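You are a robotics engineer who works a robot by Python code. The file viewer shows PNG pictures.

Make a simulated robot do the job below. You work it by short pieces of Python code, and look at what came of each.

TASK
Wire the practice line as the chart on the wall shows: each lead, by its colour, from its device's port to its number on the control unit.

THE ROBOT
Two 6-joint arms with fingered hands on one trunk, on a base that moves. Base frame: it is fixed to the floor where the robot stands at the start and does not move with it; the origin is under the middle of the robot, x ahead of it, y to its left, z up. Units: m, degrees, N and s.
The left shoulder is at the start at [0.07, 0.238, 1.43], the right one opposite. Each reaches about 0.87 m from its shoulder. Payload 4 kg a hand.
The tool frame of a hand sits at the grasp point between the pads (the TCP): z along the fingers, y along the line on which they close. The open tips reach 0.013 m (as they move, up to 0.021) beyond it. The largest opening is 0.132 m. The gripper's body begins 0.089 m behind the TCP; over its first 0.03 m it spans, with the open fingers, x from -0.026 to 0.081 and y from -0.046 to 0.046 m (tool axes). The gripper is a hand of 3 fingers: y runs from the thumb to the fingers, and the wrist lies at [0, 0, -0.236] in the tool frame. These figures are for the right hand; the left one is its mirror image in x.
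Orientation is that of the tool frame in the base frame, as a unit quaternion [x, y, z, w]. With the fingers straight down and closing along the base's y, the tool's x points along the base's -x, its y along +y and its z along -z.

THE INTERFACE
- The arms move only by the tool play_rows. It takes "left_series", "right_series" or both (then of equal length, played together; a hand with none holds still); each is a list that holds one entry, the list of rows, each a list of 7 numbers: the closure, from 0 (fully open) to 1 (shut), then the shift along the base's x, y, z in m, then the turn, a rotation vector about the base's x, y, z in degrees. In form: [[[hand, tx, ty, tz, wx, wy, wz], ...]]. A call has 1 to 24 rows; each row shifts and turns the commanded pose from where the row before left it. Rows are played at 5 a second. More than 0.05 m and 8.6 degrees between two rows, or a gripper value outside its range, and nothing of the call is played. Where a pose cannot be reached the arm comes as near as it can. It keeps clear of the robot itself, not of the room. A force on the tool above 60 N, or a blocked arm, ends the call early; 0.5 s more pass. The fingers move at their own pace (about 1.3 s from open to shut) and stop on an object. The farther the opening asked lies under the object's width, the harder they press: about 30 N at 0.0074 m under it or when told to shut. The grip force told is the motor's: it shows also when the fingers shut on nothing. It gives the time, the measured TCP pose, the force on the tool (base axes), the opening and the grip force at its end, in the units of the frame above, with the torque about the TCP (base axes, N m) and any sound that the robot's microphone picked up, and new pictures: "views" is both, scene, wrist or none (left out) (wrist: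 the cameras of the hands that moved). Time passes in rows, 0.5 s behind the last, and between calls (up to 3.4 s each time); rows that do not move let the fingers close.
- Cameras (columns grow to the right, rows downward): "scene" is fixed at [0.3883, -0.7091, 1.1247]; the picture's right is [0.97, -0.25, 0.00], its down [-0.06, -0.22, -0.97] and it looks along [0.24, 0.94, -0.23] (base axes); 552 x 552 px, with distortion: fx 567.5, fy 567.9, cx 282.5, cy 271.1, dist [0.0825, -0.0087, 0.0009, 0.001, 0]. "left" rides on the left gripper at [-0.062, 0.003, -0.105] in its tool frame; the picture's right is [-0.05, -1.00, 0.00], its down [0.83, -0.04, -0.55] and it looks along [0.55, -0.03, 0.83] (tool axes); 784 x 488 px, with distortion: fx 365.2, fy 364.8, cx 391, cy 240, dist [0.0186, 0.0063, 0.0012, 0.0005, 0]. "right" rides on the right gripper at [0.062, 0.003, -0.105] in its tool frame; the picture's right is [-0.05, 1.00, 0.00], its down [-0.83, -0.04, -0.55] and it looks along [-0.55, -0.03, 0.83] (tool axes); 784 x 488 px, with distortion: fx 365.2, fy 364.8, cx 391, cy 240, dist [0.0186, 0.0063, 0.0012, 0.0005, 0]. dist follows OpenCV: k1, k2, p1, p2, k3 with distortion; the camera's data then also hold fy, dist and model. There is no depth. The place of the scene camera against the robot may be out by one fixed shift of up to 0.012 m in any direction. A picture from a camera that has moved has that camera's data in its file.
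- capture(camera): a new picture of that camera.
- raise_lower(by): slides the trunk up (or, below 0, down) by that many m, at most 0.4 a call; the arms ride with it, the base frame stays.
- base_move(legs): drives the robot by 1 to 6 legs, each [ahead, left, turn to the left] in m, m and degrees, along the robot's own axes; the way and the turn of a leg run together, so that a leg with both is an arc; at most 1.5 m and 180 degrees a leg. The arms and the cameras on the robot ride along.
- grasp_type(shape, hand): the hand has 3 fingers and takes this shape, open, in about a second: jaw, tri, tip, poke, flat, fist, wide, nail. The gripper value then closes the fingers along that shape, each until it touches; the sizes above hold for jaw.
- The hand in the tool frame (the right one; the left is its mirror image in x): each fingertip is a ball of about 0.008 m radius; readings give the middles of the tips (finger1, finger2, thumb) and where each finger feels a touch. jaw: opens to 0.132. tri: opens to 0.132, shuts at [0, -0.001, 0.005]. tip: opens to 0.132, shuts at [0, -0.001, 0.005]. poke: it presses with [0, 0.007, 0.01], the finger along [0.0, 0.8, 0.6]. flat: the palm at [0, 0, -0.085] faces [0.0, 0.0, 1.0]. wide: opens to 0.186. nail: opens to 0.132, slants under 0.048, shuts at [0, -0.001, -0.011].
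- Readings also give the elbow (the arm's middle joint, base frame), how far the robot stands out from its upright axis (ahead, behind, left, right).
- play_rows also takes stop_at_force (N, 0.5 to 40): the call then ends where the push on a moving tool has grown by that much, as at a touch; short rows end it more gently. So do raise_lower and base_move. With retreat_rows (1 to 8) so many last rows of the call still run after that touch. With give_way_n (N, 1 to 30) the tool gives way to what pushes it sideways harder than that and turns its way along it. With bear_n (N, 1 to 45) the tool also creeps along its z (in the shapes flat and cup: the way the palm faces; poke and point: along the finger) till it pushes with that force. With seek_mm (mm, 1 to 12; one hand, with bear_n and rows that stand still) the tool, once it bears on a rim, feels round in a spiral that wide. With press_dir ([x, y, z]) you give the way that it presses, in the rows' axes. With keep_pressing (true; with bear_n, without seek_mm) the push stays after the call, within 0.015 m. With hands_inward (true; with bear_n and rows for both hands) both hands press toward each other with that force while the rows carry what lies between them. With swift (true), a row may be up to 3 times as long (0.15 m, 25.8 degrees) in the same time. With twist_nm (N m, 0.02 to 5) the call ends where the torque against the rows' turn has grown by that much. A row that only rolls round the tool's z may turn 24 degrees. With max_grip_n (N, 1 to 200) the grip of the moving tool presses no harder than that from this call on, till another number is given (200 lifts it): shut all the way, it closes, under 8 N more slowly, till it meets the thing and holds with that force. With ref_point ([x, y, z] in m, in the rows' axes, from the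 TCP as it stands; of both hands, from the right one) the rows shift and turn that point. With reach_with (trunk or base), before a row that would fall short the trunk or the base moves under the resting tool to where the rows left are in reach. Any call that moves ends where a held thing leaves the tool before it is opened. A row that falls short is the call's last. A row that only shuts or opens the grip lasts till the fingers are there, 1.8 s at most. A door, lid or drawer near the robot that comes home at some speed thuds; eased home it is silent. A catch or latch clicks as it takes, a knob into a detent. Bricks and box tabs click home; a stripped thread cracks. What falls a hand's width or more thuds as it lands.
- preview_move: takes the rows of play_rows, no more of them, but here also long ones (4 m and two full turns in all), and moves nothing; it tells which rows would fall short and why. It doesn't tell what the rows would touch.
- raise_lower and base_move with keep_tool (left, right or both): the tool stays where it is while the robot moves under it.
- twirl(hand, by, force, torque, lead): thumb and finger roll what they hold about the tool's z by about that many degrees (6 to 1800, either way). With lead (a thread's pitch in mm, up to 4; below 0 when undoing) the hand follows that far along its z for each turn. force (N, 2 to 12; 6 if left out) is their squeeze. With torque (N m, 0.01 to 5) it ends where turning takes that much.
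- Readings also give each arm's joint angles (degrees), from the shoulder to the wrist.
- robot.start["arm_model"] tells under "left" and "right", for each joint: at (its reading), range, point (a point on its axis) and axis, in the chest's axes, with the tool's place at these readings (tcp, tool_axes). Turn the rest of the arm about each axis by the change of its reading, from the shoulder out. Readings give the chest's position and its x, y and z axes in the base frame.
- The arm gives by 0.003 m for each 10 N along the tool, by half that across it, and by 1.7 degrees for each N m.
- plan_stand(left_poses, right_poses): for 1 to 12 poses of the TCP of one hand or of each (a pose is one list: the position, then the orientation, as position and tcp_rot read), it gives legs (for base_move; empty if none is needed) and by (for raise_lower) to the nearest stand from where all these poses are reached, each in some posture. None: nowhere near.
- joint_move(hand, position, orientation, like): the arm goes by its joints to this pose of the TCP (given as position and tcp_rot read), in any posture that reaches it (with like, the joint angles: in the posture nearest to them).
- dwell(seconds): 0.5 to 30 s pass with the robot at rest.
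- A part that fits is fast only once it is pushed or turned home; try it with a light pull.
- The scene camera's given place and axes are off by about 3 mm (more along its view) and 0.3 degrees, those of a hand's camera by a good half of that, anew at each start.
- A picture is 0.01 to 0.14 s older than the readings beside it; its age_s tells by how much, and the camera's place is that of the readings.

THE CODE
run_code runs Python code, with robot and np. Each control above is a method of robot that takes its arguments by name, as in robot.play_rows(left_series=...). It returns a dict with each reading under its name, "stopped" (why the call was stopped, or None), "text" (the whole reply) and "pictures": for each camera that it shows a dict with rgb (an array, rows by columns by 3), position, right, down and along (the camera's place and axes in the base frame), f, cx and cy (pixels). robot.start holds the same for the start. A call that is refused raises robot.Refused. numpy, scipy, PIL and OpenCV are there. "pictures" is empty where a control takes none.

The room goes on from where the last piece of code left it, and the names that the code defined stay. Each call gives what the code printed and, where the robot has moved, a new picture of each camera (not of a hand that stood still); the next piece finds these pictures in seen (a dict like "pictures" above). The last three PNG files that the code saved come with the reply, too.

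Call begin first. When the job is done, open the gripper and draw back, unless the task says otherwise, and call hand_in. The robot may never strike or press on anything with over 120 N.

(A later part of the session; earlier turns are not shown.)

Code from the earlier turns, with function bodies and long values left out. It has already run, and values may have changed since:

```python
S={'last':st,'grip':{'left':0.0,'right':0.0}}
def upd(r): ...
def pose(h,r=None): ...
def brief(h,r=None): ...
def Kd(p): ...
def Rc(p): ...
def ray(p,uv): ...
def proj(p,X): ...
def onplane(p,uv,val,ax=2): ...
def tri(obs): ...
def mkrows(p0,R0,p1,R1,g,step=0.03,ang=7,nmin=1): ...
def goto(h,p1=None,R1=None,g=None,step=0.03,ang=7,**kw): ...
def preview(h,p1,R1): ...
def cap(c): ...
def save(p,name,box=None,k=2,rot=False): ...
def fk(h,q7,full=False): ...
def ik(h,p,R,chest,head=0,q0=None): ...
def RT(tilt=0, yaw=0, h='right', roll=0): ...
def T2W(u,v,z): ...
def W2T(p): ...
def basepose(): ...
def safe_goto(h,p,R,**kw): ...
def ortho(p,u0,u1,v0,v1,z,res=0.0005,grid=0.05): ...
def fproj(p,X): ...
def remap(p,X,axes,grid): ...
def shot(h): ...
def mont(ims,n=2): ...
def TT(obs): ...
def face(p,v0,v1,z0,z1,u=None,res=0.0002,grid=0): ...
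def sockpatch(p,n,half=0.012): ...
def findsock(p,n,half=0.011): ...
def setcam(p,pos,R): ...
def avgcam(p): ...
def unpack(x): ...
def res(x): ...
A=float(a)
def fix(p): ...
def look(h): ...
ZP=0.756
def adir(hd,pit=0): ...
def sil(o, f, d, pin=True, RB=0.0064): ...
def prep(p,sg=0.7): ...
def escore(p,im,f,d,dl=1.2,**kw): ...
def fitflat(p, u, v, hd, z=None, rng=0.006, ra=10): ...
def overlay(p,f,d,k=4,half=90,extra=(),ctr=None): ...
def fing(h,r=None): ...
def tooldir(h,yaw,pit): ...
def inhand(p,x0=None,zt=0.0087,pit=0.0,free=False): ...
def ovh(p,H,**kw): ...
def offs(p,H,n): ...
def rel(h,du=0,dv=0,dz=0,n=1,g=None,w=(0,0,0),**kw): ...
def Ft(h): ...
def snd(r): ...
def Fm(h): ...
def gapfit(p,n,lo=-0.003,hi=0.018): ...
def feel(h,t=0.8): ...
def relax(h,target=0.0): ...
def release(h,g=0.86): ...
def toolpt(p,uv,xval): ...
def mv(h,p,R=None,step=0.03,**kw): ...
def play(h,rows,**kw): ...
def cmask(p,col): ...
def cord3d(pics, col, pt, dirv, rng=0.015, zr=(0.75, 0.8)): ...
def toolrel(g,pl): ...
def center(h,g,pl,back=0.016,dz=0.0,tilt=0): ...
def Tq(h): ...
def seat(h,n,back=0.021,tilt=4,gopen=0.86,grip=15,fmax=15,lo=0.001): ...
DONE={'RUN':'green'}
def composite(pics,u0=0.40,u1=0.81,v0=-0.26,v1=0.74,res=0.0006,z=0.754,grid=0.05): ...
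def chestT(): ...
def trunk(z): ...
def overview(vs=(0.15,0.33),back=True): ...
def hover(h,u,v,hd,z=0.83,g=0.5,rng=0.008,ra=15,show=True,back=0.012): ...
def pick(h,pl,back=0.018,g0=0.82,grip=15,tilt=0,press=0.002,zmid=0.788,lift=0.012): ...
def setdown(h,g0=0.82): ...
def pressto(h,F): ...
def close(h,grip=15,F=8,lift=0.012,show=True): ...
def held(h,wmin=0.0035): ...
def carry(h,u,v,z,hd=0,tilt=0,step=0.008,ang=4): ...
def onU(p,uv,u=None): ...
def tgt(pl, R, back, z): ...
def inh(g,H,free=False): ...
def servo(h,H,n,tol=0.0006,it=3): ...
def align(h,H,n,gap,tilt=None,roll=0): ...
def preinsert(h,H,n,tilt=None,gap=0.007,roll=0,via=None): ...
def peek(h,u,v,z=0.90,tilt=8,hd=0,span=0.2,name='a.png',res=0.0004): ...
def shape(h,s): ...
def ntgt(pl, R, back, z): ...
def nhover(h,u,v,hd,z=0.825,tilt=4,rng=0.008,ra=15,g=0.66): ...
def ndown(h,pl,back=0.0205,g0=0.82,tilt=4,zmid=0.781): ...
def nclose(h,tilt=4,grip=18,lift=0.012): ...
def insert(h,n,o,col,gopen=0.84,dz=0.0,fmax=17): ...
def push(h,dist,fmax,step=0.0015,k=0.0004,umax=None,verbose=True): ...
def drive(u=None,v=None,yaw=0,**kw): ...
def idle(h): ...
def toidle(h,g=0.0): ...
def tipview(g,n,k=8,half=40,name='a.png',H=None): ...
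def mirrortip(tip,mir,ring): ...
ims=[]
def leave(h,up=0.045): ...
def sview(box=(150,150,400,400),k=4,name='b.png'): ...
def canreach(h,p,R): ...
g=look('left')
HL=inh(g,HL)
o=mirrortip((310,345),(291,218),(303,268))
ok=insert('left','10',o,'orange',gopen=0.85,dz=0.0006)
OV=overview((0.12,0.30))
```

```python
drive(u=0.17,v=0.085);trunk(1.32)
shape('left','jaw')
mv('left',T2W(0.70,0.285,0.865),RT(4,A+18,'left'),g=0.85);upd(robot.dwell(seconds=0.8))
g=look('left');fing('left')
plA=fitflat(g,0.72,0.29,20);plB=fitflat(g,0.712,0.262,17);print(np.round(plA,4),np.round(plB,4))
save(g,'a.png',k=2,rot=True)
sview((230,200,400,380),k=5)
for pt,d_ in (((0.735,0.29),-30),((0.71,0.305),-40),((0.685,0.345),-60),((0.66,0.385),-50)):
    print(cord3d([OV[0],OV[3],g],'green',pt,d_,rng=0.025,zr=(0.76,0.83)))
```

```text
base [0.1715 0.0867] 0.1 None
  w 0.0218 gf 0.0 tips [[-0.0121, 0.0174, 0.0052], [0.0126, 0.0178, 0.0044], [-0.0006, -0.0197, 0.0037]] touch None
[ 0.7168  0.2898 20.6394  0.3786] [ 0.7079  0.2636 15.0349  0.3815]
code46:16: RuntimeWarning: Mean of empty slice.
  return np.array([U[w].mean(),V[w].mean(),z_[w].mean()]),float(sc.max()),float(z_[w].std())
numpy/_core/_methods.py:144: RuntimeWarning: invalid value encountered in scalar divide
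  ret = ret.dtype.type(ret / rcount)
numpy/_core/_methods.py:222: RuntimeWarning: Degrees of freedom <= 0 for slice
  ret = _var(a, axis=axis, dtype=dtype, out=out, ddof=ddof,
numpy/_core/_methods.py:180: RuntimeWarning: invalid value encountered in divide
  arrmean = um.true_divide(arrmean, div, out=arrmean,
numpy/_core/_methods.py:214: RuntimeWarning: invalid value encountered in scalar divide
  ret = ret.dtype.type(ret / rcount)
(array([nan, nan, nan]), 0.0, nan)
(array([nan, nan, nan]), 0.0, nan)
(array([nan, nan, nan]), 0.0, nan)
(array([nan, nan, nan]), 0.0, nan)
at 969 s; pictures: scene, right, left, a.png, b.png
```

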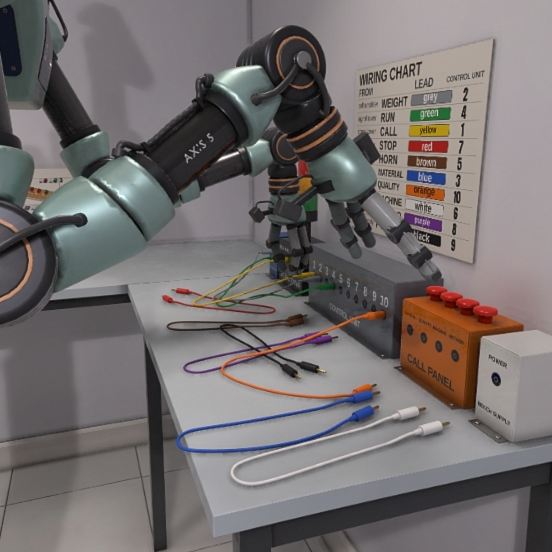

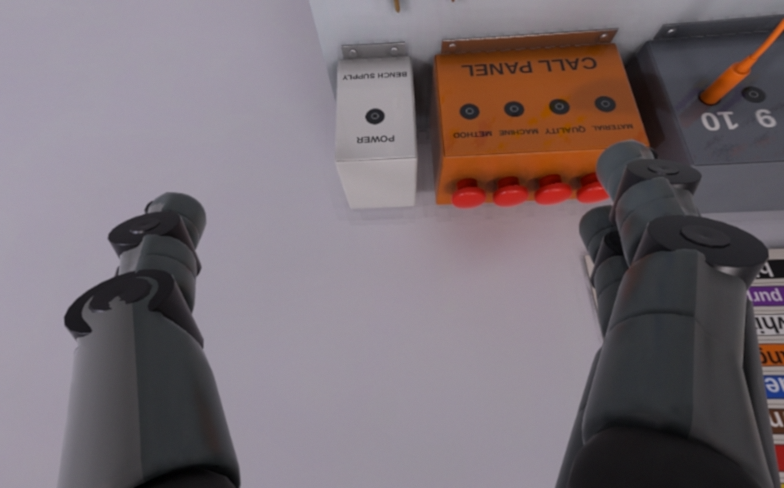

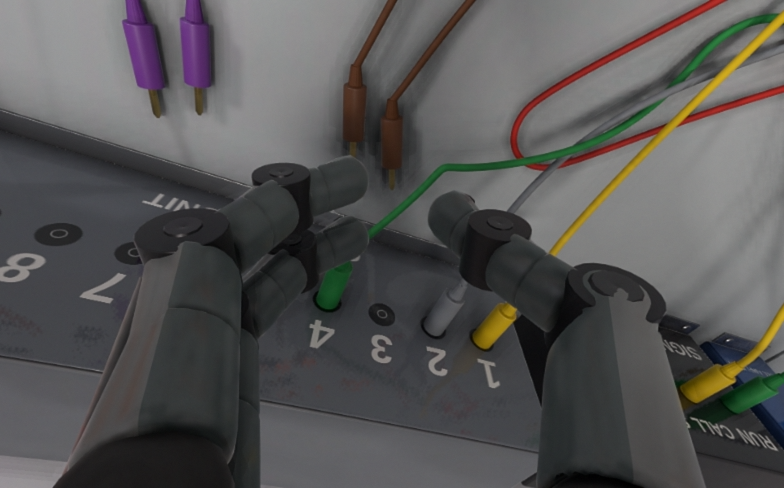

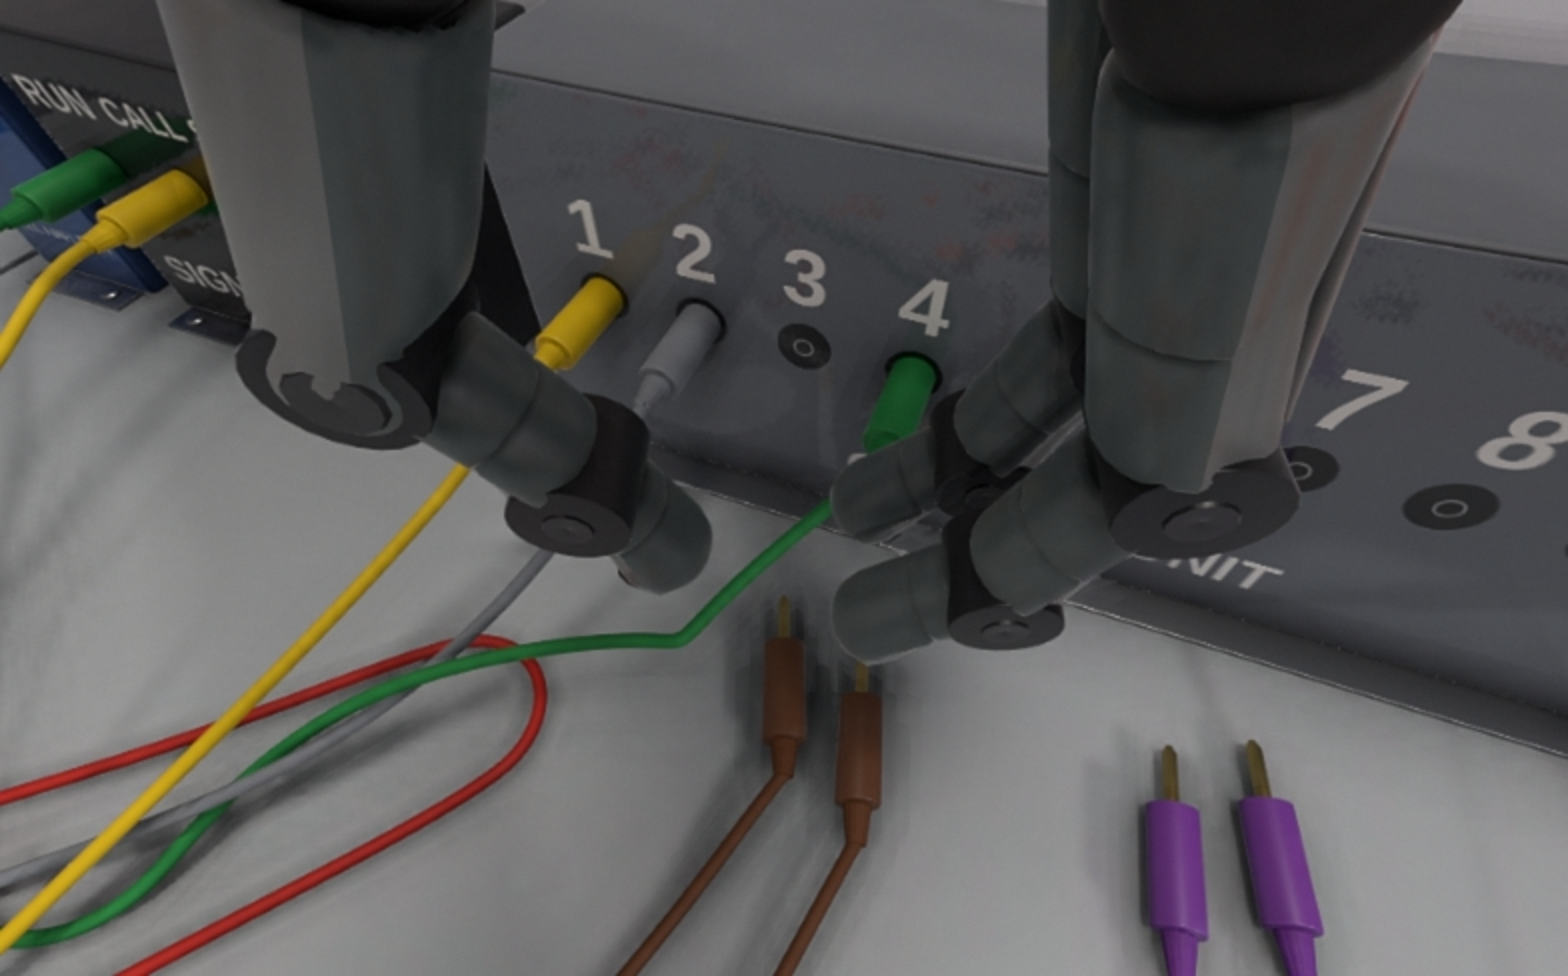

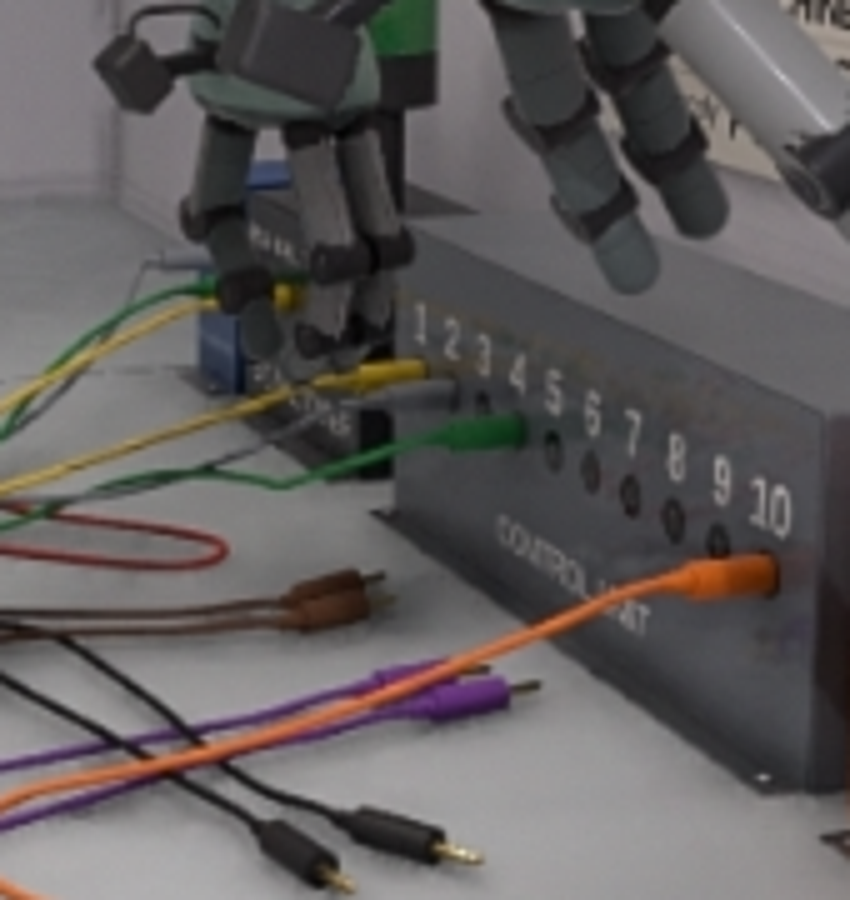

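```python
s=cap('scene')
def tri(prs):
    Am=np.zeros((3,3));b=np.zeros(3)
    for p,q in prs:
        o_,v_=ray(p,np.array(q,float));v_=v_/np.linalg.norm(v_);Mm=np.eye(3)-np.outer(v_,v_);Am+=Mm;b+=Mm@o_
    return W2T(np.linalg.solve(Am,b))
print('kink',tri([(g,(444,167)),(s,(286,297.4))]))
for q in ((500,164),(560,152),(610,130),(680,85)):
    print([np.round(W2T(onplane(g,np.array(q,float),z)),3) for z in (0.78,0.79,0.80)])
mv('left',T2W(0.60,0.27,0.90),RT(4,A,'left'),g=0.0)
ims=[]
for sh,gg in (('poke',0.0),('tip',0.85)):
    shape('left',sh);play('left',[[gg,0,0,0,0,0,0]]*4);upd(robot.dwell(seconds=0.5));print(sh);fing('left')
    ims.append(np.ascontiguousarray(look('left')['rgb'][::-1,::-1]))
save(np.vstack(ims),'a.png',k=1.2)
```

```text
kink [0.7029 0.3111 0.8025]
[array([0.698, 0.347, 0.78 ]), array([0.694, 0.342, 0.79 ]), array([0.691, 0.337, 0.8  ])]
[array([0.681, 0.373, 0.78 ]), array([0.678, 0.367, 0.79 ]), array([0.675, 0.36 , 0.8  ])]
[array([0.662, 0.389, 0.78 ]), array([0.66 , 0.382, 0.79 ]), array([0.659, 0.375, 0.8  ])]
[array([0.633, 0.404, 0.78 ]), array([0.633, 0.396, 0.79 ]), array([0.633, 0.388, 0.8  ])]
Traceback (most recent call last):
  File "code118", line 10, in <module>
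    mv('left',T2W(0.60,0.27,0.90),RT(4,A,'left'),g=0.0)
    ~~^^^^^^^^^^^^^^^^^^^^^^^^^^^^^^^^^^^^^^^^^^^^^^^^^
  File "code35", line 6, in mv
    if not t.startswith('every row'): raise RuntimeError(t[:500])
                                      ^^^^^^^^^^^^^^^^^^^^^^^^^^^
RuntimeError: left hand would fall short: row 1, 2, 3 (row 1: the arm would meet the robot's body; short by 0.007 m and 1.0 degrees; the last pose is in reach with the trunk moved by 0.15 m; with reach_with the robot looks for a place from which the rows are in reach)
left fingertips at the last pose, as now bent (base frame): [[0.56, 0.311, 0.895], [0.584, 0.313, 0.896], [0.568, 0.349, 0.896]]
at 969 s; pictures: scene
```

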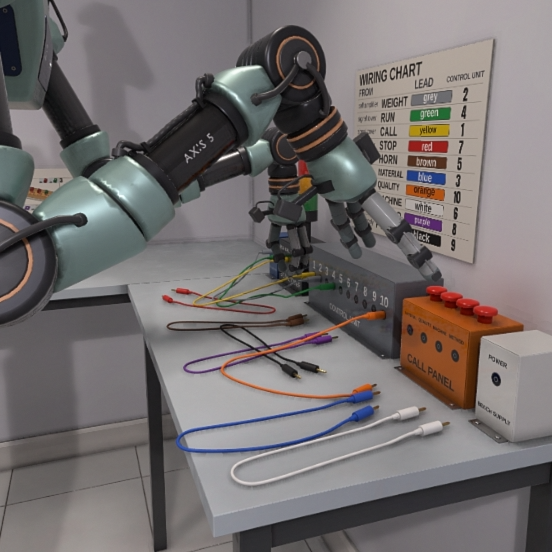

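```python
mv('left',T2W(0.66,0.31,0.90),RT(4,A,'left'),g=0.0)
ims=[];sc_=[]
for sh,gg in (('poke',0.0),('tip',0.85)):
    shape('left',sh);play('left',[[gg,0,0,0,0,0,0]]*4);upd(robot.dwell(seconds=0.5));print(sh);fing('left')
    ims.append(np.ascontiguousarray(look('left')['rgb'][::-1,::-1]))
save(np.vstack(ims),'a.png',k=1.2)
```

```text
poke
  w 0.0 gf 0.1 tips [[-0.0124, 0.0159, -0.021], [0.0124, 0.0156, -0.0193], [0.0002, 0.0274, -0.0162]] touch None
tip
  w 0.0191 gf 0.0 tips [[-0.0121, 0.0183, 0.0054], [0.0123, 0.0186, 0.0048], [0.0005, -0.0193, 0.0036]] touch None
at 977 s; pictures: scene, left, a.png
```

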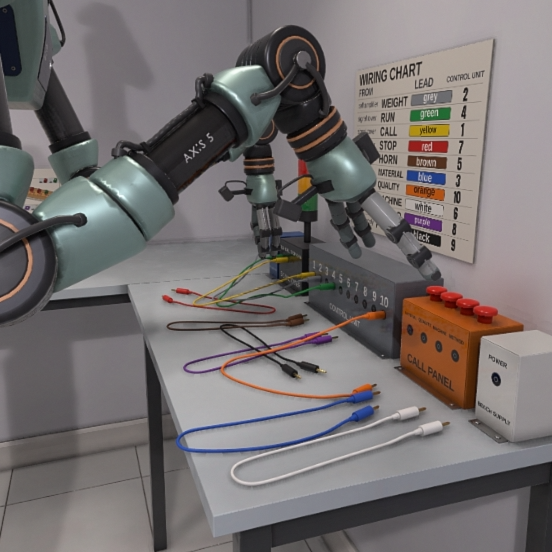

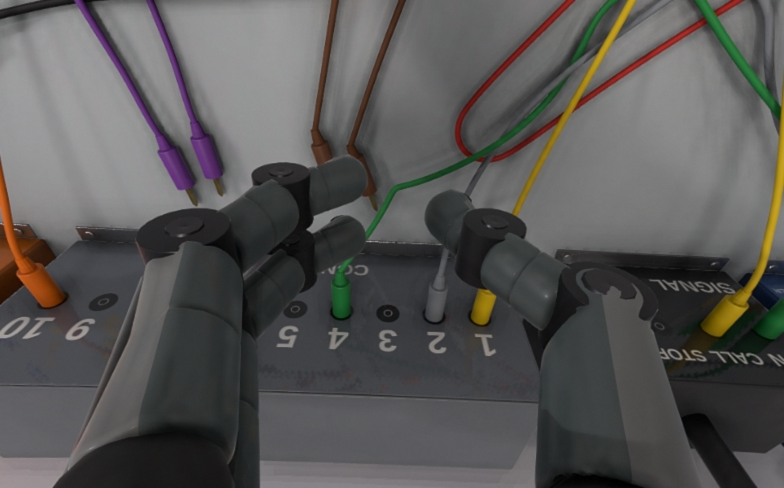

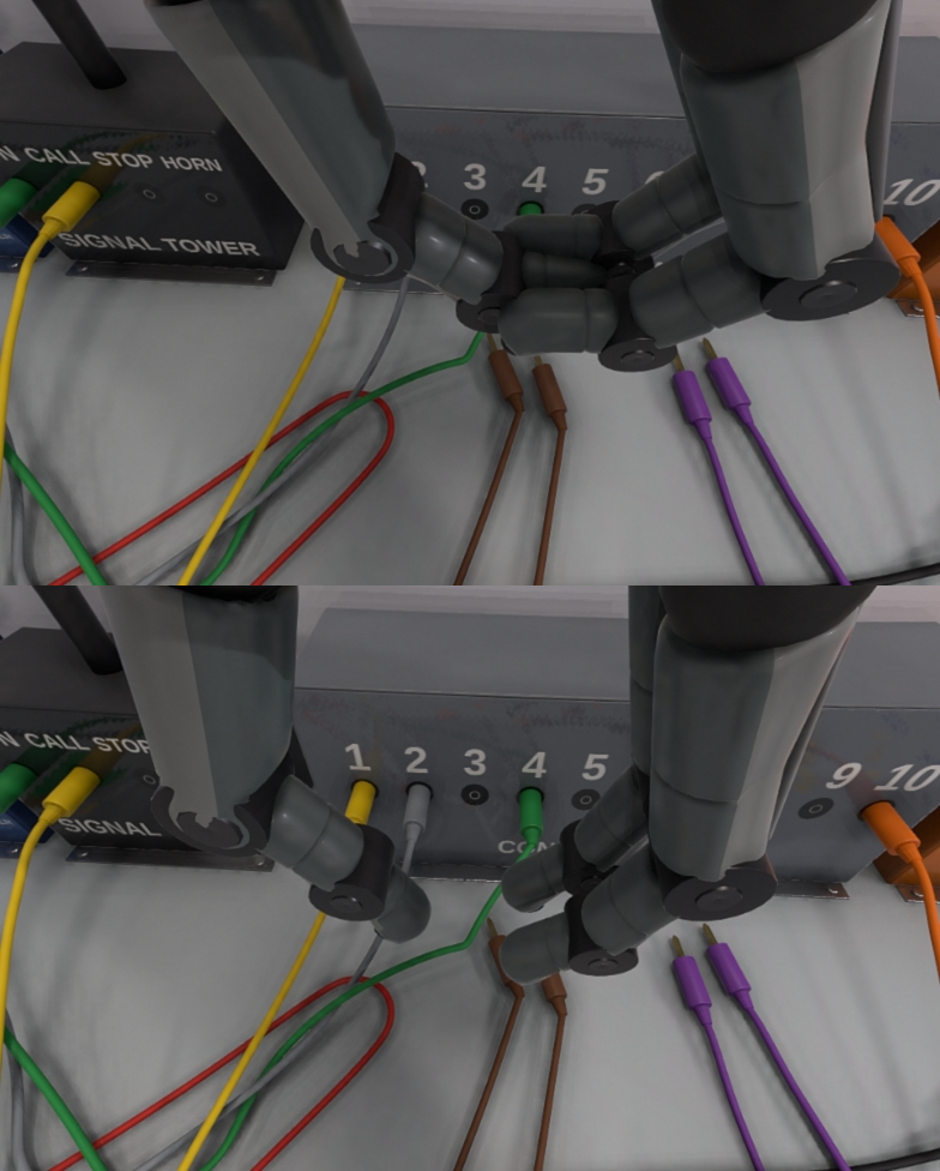

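```python
shape('left','jaw');play('left',[[0.3,0,0,0,0,0,0]]*5);upd(robot.dwell(seconds=0.5));fing('left')
drive(u=0.13,v=0.03,keep_tool='left')
def ftips(h): return np.array(S['last'][h+'_fingertips'])
def vpose(h,u,v,z,hd,roll=5):
    R=RT(0,A+hd,h,roll=roll if h=='left' else -roll);t=ftips(h)[:2].mean(0)
    return T2W(u,v,z)-R.apply(t),R
d=np.array([np.cos(np.radians(plA[2])),np.sin(np.radians(plA[2]))]);c=np.array(plA[:2])
for back,z in ((0.05,0.87),(0.05,0.78),(0.003,0.78),(0.003,0.764),(0.08,0.764)):
    q=c-back*d;p,R=vpose('left',q[0],q[1],z,plA[2]+90);print(np.round(W2T(p),3),canreach('left',p,R)[0])
q=c-0.05*d;p,R=vpose('left',q[0],q[1],0.87,plA[2]+90);mv('left',p,R)
p,R=vpose('left',q[0],q[1],0.785,plA[2]+90);mv('left',p,R,step=0.008,stop_at_force=2);upd(robot.dwell(seconds=0.5))
g=look('left');print(np.round(fitflat(g,*plA[:3],rng=0.004,ra=5),4));save(g,'a.png',k=1.5,rot=True);sview((230,230,380,380),k=5)
```

```text
w 0.0906 gf 0.1 tips [[-0.0126, 0.0539, 0.0065], [0.0121, 0.0538, 0.0059], [0.0003, -0.0551, 0.0037]] touch None
base [0.1267 0.0348] 0.4 None
[0.62  0.254 0.881] False
[0.62  0.254 0.791] True
[0.664 0.27  0.791] True
[0.664 0.27  0.775] True
[0.592 0.243 0.775] True
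Traceback (most recent call last):
  File "code120", line 10, in <module>
    q=c-0.05*d;p,R=vpose('left',q[0],q[1],0.87,plA[2]+90);mv('left',p,R)
                                                          ~~^^^^^^^^^^^^
  File "code35", line 6, in mv
    if not t.startswith('every row'): raise RuntimeError(t[:500])
                                      ^^^^^^^^^^^^^^^^^^^^^^^^^^^
RuntimeError: left hand would fall short: row 9, 10 (row 9: joint 5 at its end (1 is at the shoulder); short by 0.008 m and 12.0 degrees; the last pose is in reach with the trunk moved by 0.05 m; with reach_with the robot looks for a place from which the rows are in reach)
left fingertips at the last pose, as now bent (base frame): [[0.645, 0.325, 0.871], [0.634, 0.346, 0.871], [0.542, 0.288, 0.882]]
at 983 s; pictures: scene, right, left
```

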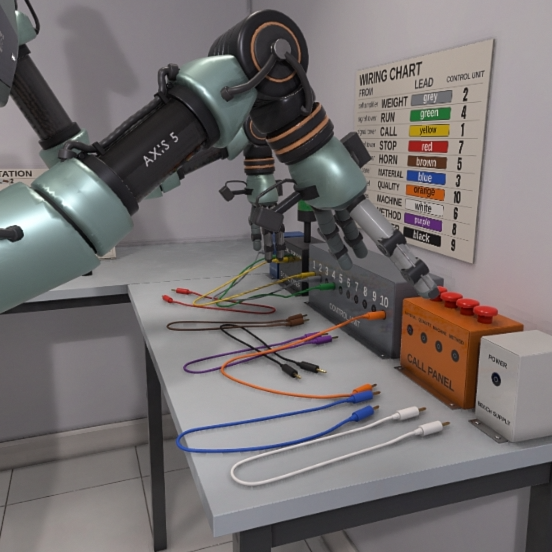

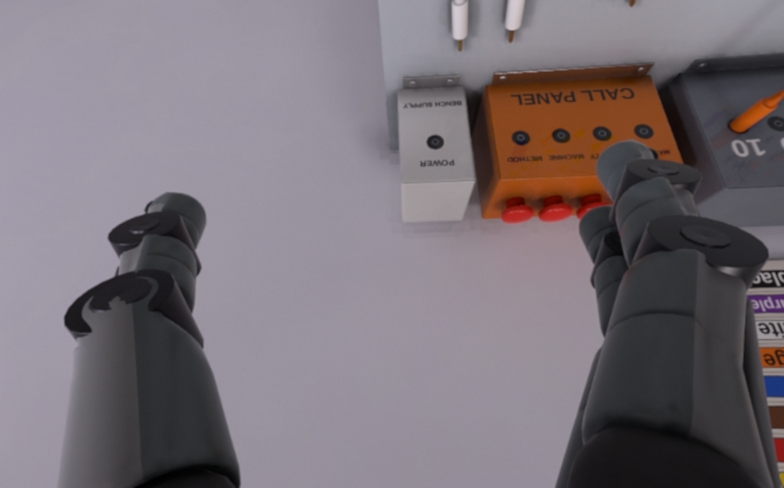

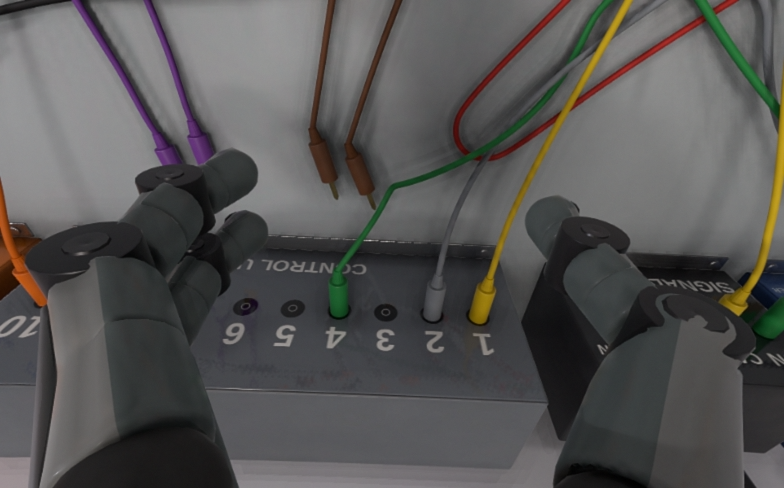

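```python
print(chestT(),W2T(pose('right')[0]))
q=c-0.05*d;p,R=vpose('left',q[0],q[1],0.865,plA[2]+90,roll=-8);mv('left',p,R)
p,R=vpose('left',q[0],q[1],0.782,plA[2]+90);mv('left',p,R,step=0.008,stop_at_force=2);upd(robot.dwell(seconds=0.5))
g=look('left');print(np.round(fitflat(g,*plA[:3],rng=0.004,ra=5),4));save(g,'a.png',k=1.5,rot=True);sview((230,230,380,380),k=5)
```

```text
[0.1329 0.0351 1.3207] [ 0.6094 -0.2409  0.9854]
[ 0.7164  0.2895 20.8377  0.3999]
at 991 s; pictures: scene, left, a.png, b.png
```

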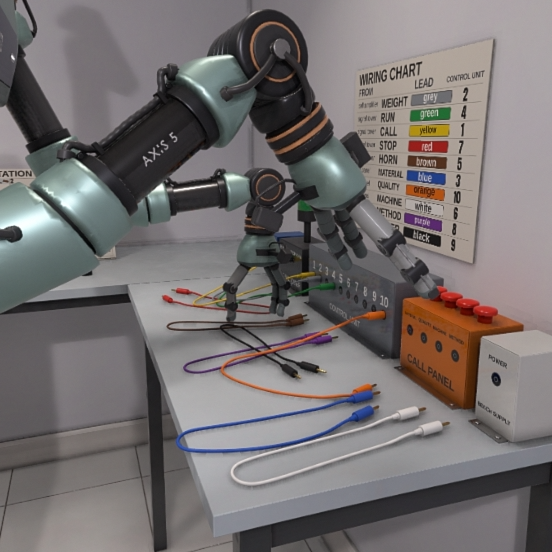

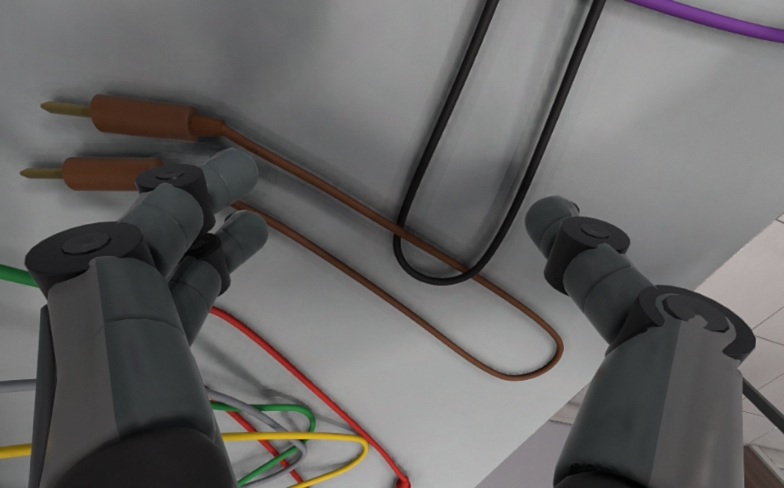

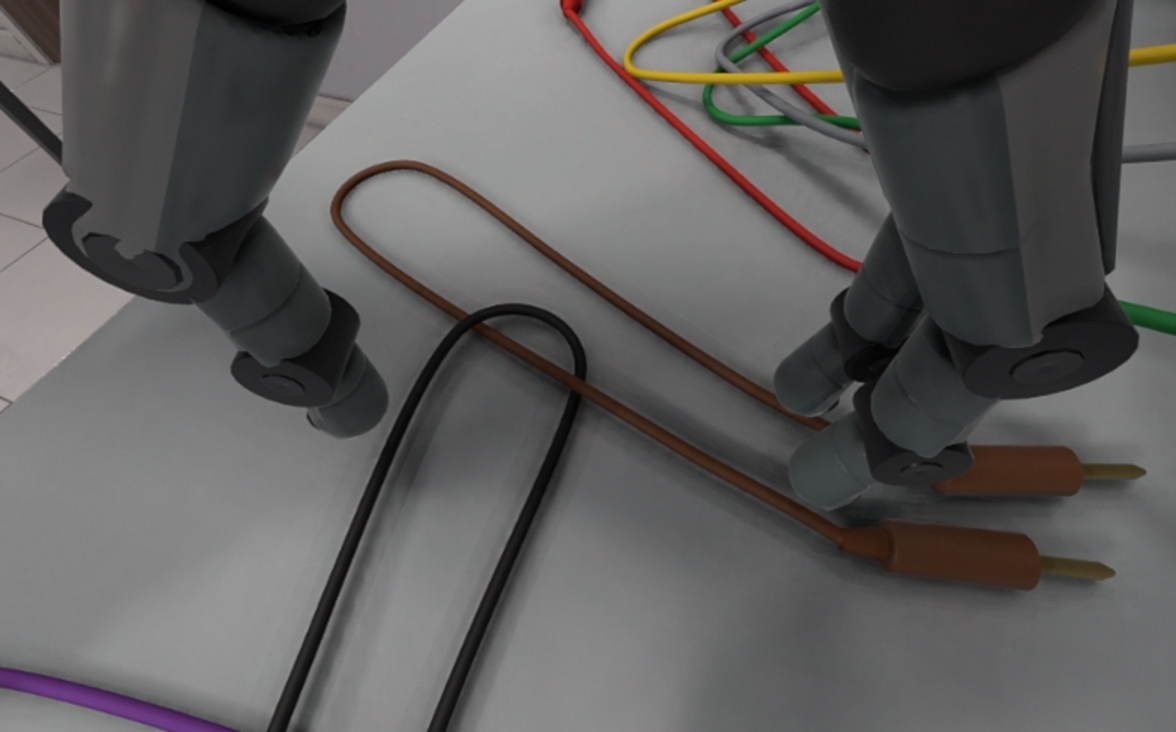

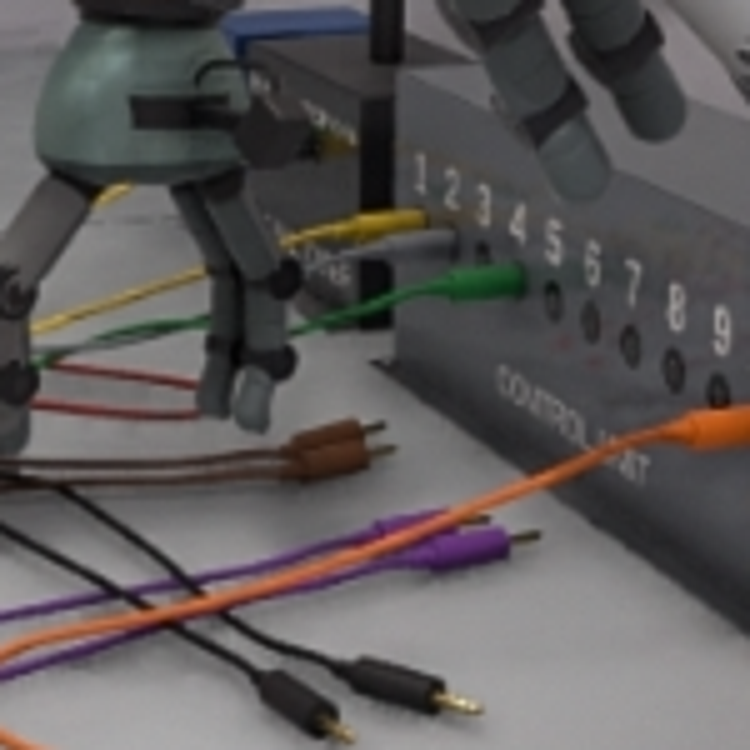

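```python
rel('left',du=-0.02*d[0],dv=-0.02*d[1],n=5,g=0.0);upd(robot.dwell(seconds=0.6));fing('left')
q=c-0.009*d;p,R=vpose('left',q[0],q[1],0.776,plA[2]+90,roll=2);mv('left',p,R,step=0.006,stop_at_force=2);upd(robot.dwell(seconds=0.5))
print(Fm('left'));fing('left')
r=rel('left',dz=-0.014,n=10,stop_at_force=1.5);feel('left',0.6);fing('left')
g=look('left');print('tips z',W2T(g['tp']+g['tR'].apply(ftips('left')[0])));save(g,'a.png',k=1.5,rot=True);sview((230,230,380,380),k=5)
```

```text
w 0.1321 gf 0.0 tips [[-0.0119, 0.075, 0.0062], [0.0117, 0.0747, 0.006], [0.0002, -0.0761, 0.0052]] touch None
[-0.3  0.1 -0.2]
  w 0.1321 gf 0.0 tips [[-0.0119, 0.075, 0.0062], [0.0117, 0.0747, 0.006], [0.0002, -0.0761, 0.0052]] touch None
[0.639  0.2604 0.7715] Fm [-0.3 -0.2  0.8] T [-0.03  0.03  0.  ] gf 0.1 w 0.1305 []
  w 0.1305 gf 0.1 tips [[-0.0122, 0.0736, 0.0051], [0.0114, 0.0742, 0.0053], [-0.0004, -0.0765, 0.0041]] touch [None, [0.0058, 0.0746, 0.0097], None]
tips z [0.7118 0.2754 0.7628]
at 999 s; pictures: scene, left, a.png, b.png
```

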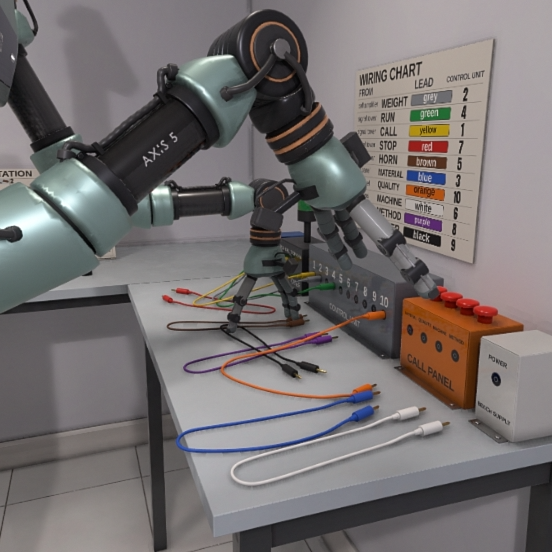

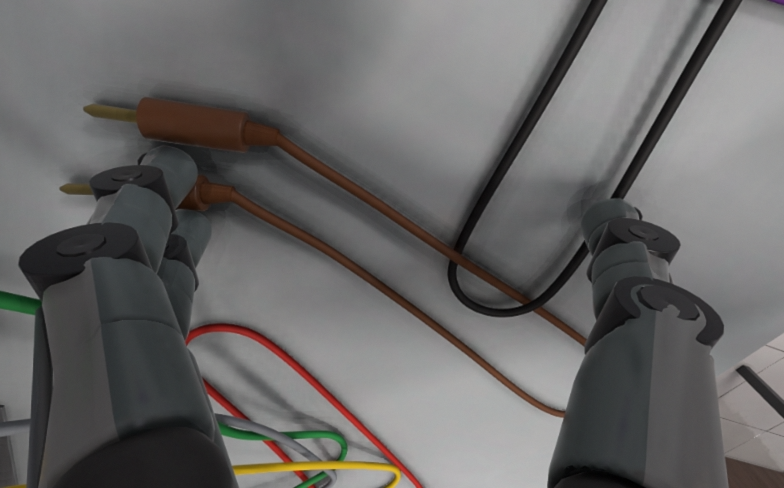

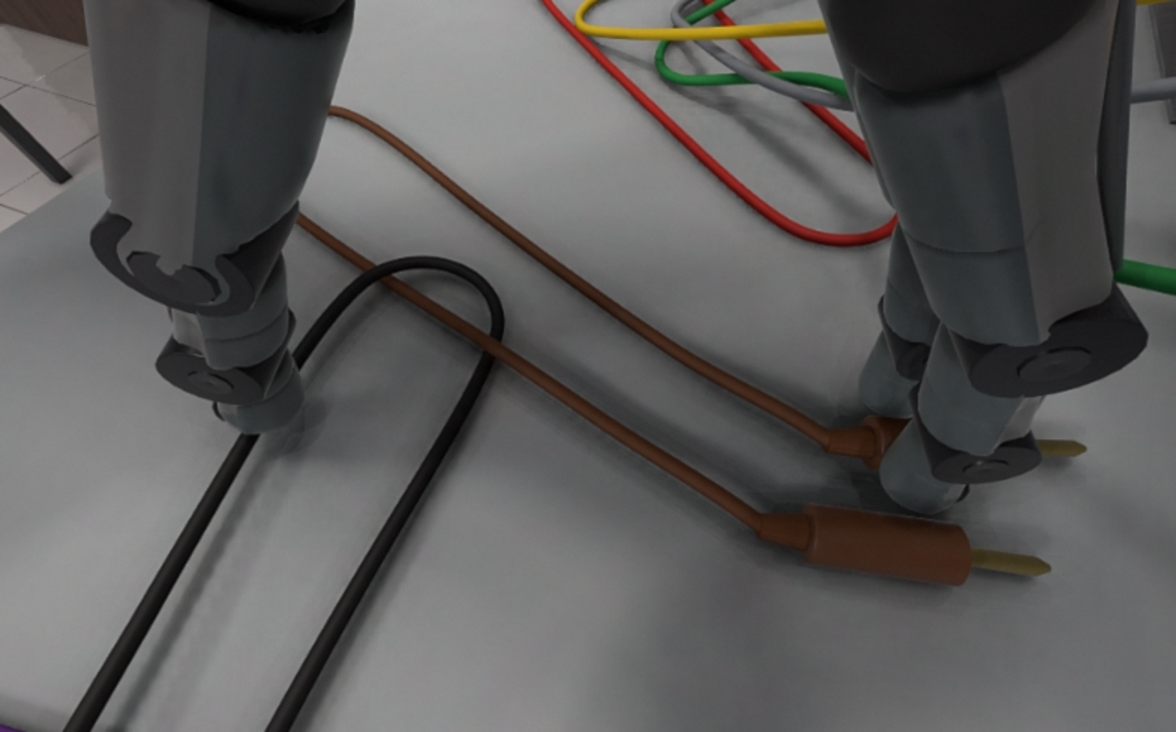

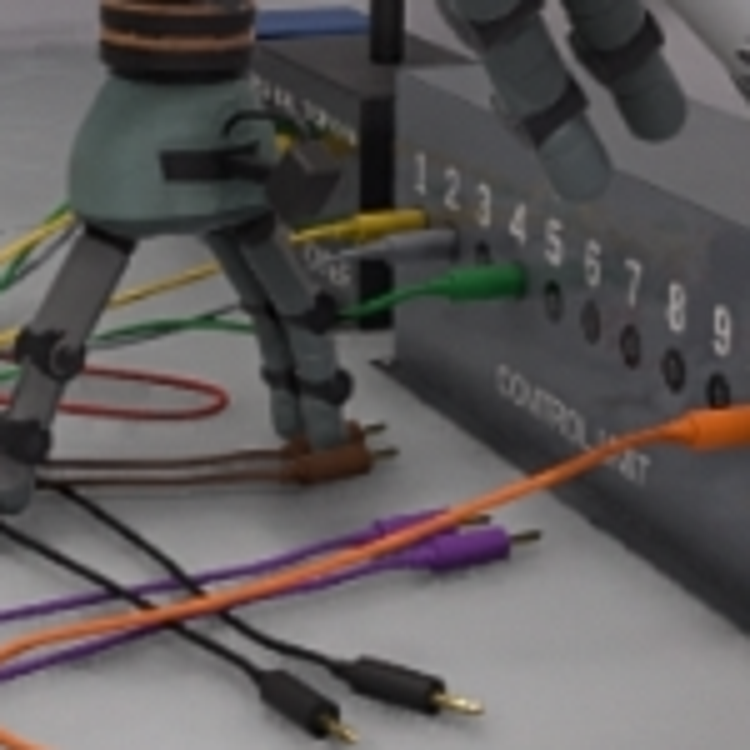

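```python
rel('left',dz=-0.0012);feel('left',0.6);fing('left')
rel('left',du=-0.035,dv=0.008,n=8,stop_at_force=5);feel('left',0.6);fing('left');g1=look('left')
rel('left',du=-0.035,dv=0.014,n=8,stop_at_force=5);feel('left',0.6);fing('left');g=look('left')
save(np.vstack([g1['rgb'][::-1,::-1],g['rgb'][::-1,::-1]]),'a.png',k=1.2)
```

```text
[0.6383 0.2611 0.7695] Fm [-0.1 -0.1  1.4] T [ 0.07 -0.09  0.01] gf 0.1 w 0.1321 []
  w 0.1321 gf 0.1 tips [[-0.0122, 0.0736, 0.0051], [0.0122, 0.0742, 0.0054], [-0.0004, -0.0765, 0.0041]] touch [[-0.0058, 0.0737, 0.0101], [0.0061, 0.0741, 0.01], None]
[0.6037 0.2683 0.7691] Fm [ 0.8 -0.5  2.2] T [ 0.05 -0.22 -0.04] gf 0.1 w 0.1316 []
  w 0.1316 gf 0.1 tips [[-0.0122, 0.0736, 0.0051], [0.0122, 0.0742, 0.0054], [0.0004, -0.0752, 0.0043]] touch [[-0.0063, 0.0739, 0.0085], [0.006, 0.0732, 0.0087], None]
[0.5677 0.2822 0.7693] Fm [ 0.3 -0.4  1.5] T [ 0.08 -0.11 -0.04] gf 0.1 w 0.1318 []
  w 0.1318 gf 0.1 tips [[-0.0122, 0.0736, 0.0051], [0.0114, 0.0739, 0.005], [0.0004, -0.0752, 0.0043]] touch [[-0.006, 0.0739, 0.0087], [0.0063, 0.0741, 0.0089], None]
at 1005 s; pictures: scene, left, a.png
```

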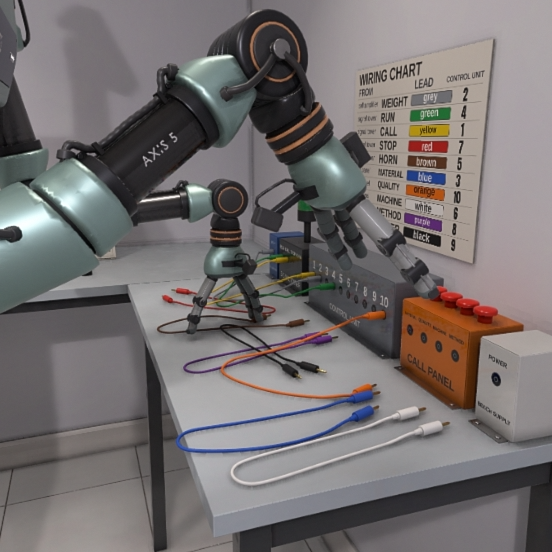

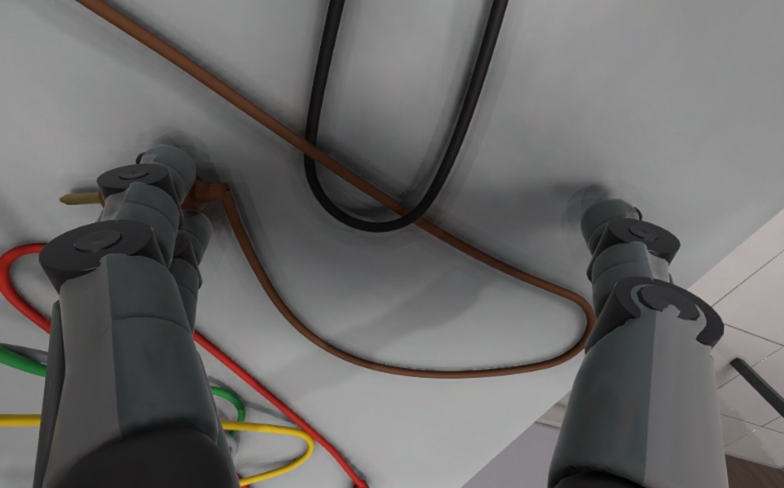

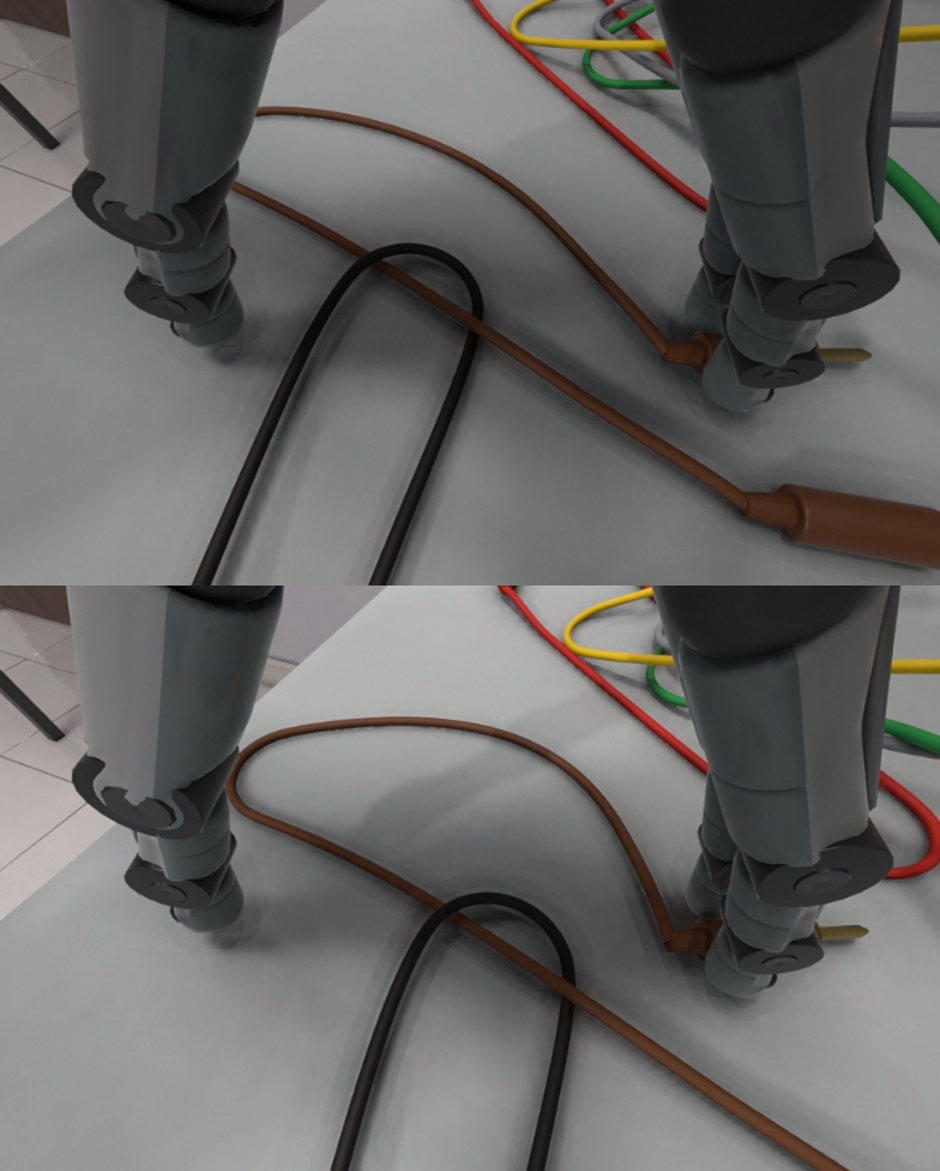

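```python
rel('left',dz=0.012,n=4);rel('left',dz=0.05,n=3)
mv('left',T2W(0.62,0.31,0.87),RT(4,A+20,'left'),g=0.5)
g,pl=nhover('left',0.646,0.311,20,rng=0.012,ra=25)
save(g,'b.png',k=1.3,rot=True)
```

```text
plug [ 0.6429  0.2977 -8.875   0.2591]
at 1014 s; pictures: scene, left, a.png, b.png
```

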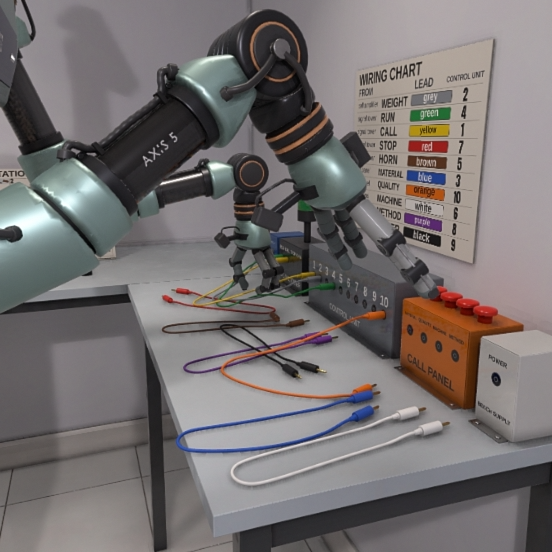

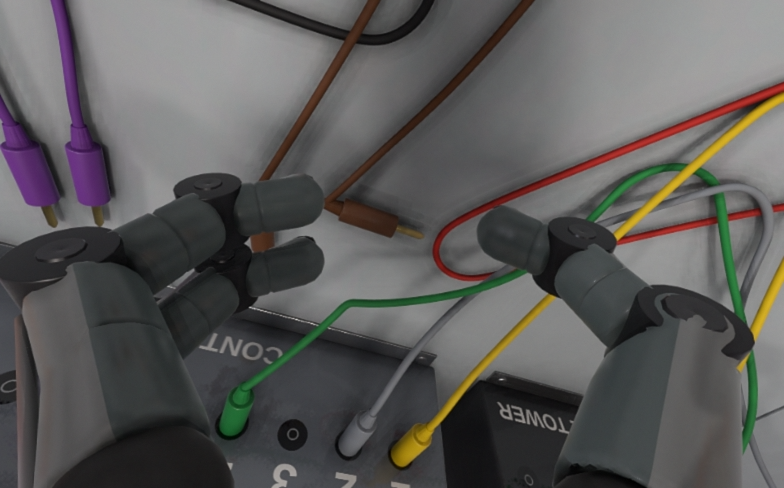

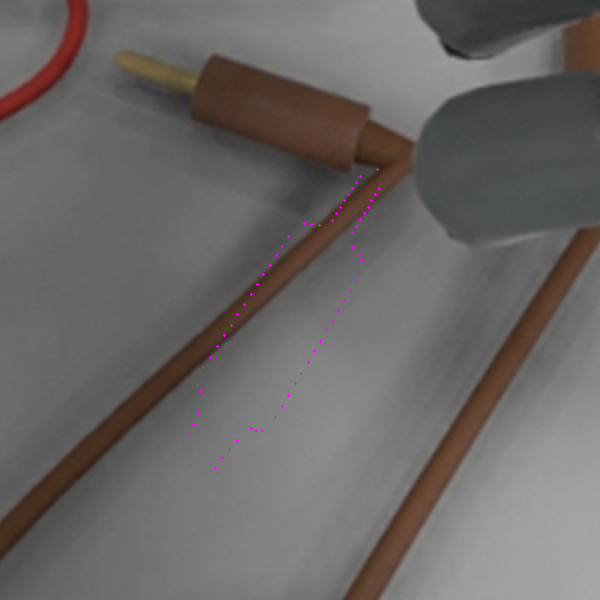

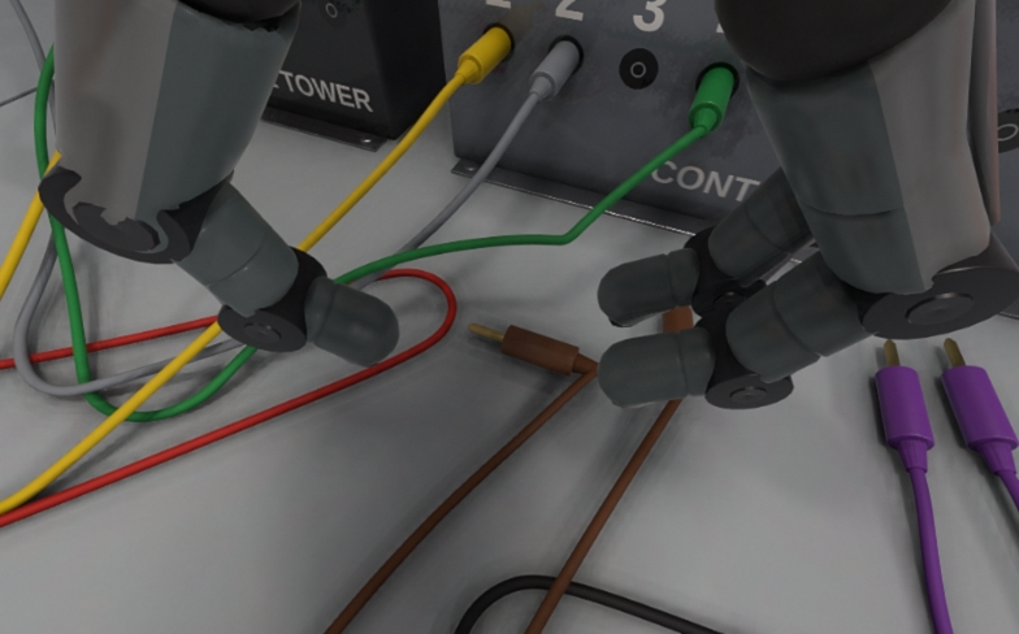

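```python
a_=W2T(onplane(g,np.array([340.,209.]),ZP));b_=W2T(onplane(g,np.array([397.,227.]),ZP));print(a_,b_)
hd=np.degrees(np.arctan2(*(b_-a_)[1::-1]));m=(a_+b_)/2
pl=fitflat(g,m[0],m[1],hd);print(np.round(pl,4))
rel('left',dz=0.015,n=2)
g,pl=nhover('left',*pl[:3],z=0.83,rng=0.004,ra=5)
R=RT(4,A+pl[2],'left');p=ntgt(pl,R,0.0205,0.83)+T2W(-0.032,0,0)
mv('left',p,R,g=0.82);rel('left',dz=-0.049,n=8,stop_at_force=2.5);upd(robot.dwell(seconds=0.5))
g=look('left');save(g,'b.png',k=1.3,rot=True)
```

```text
[0.6805 0.2966 0.756 ] [0.6794 0.3287 0.756 ]
[ 0.6799  0.3122 90.2193  0.451 ]
plug [ 0.6791  0.3116 90.3688  0.394 ]
at 1021 s; pictures: scene, left, a.png, b.png
```

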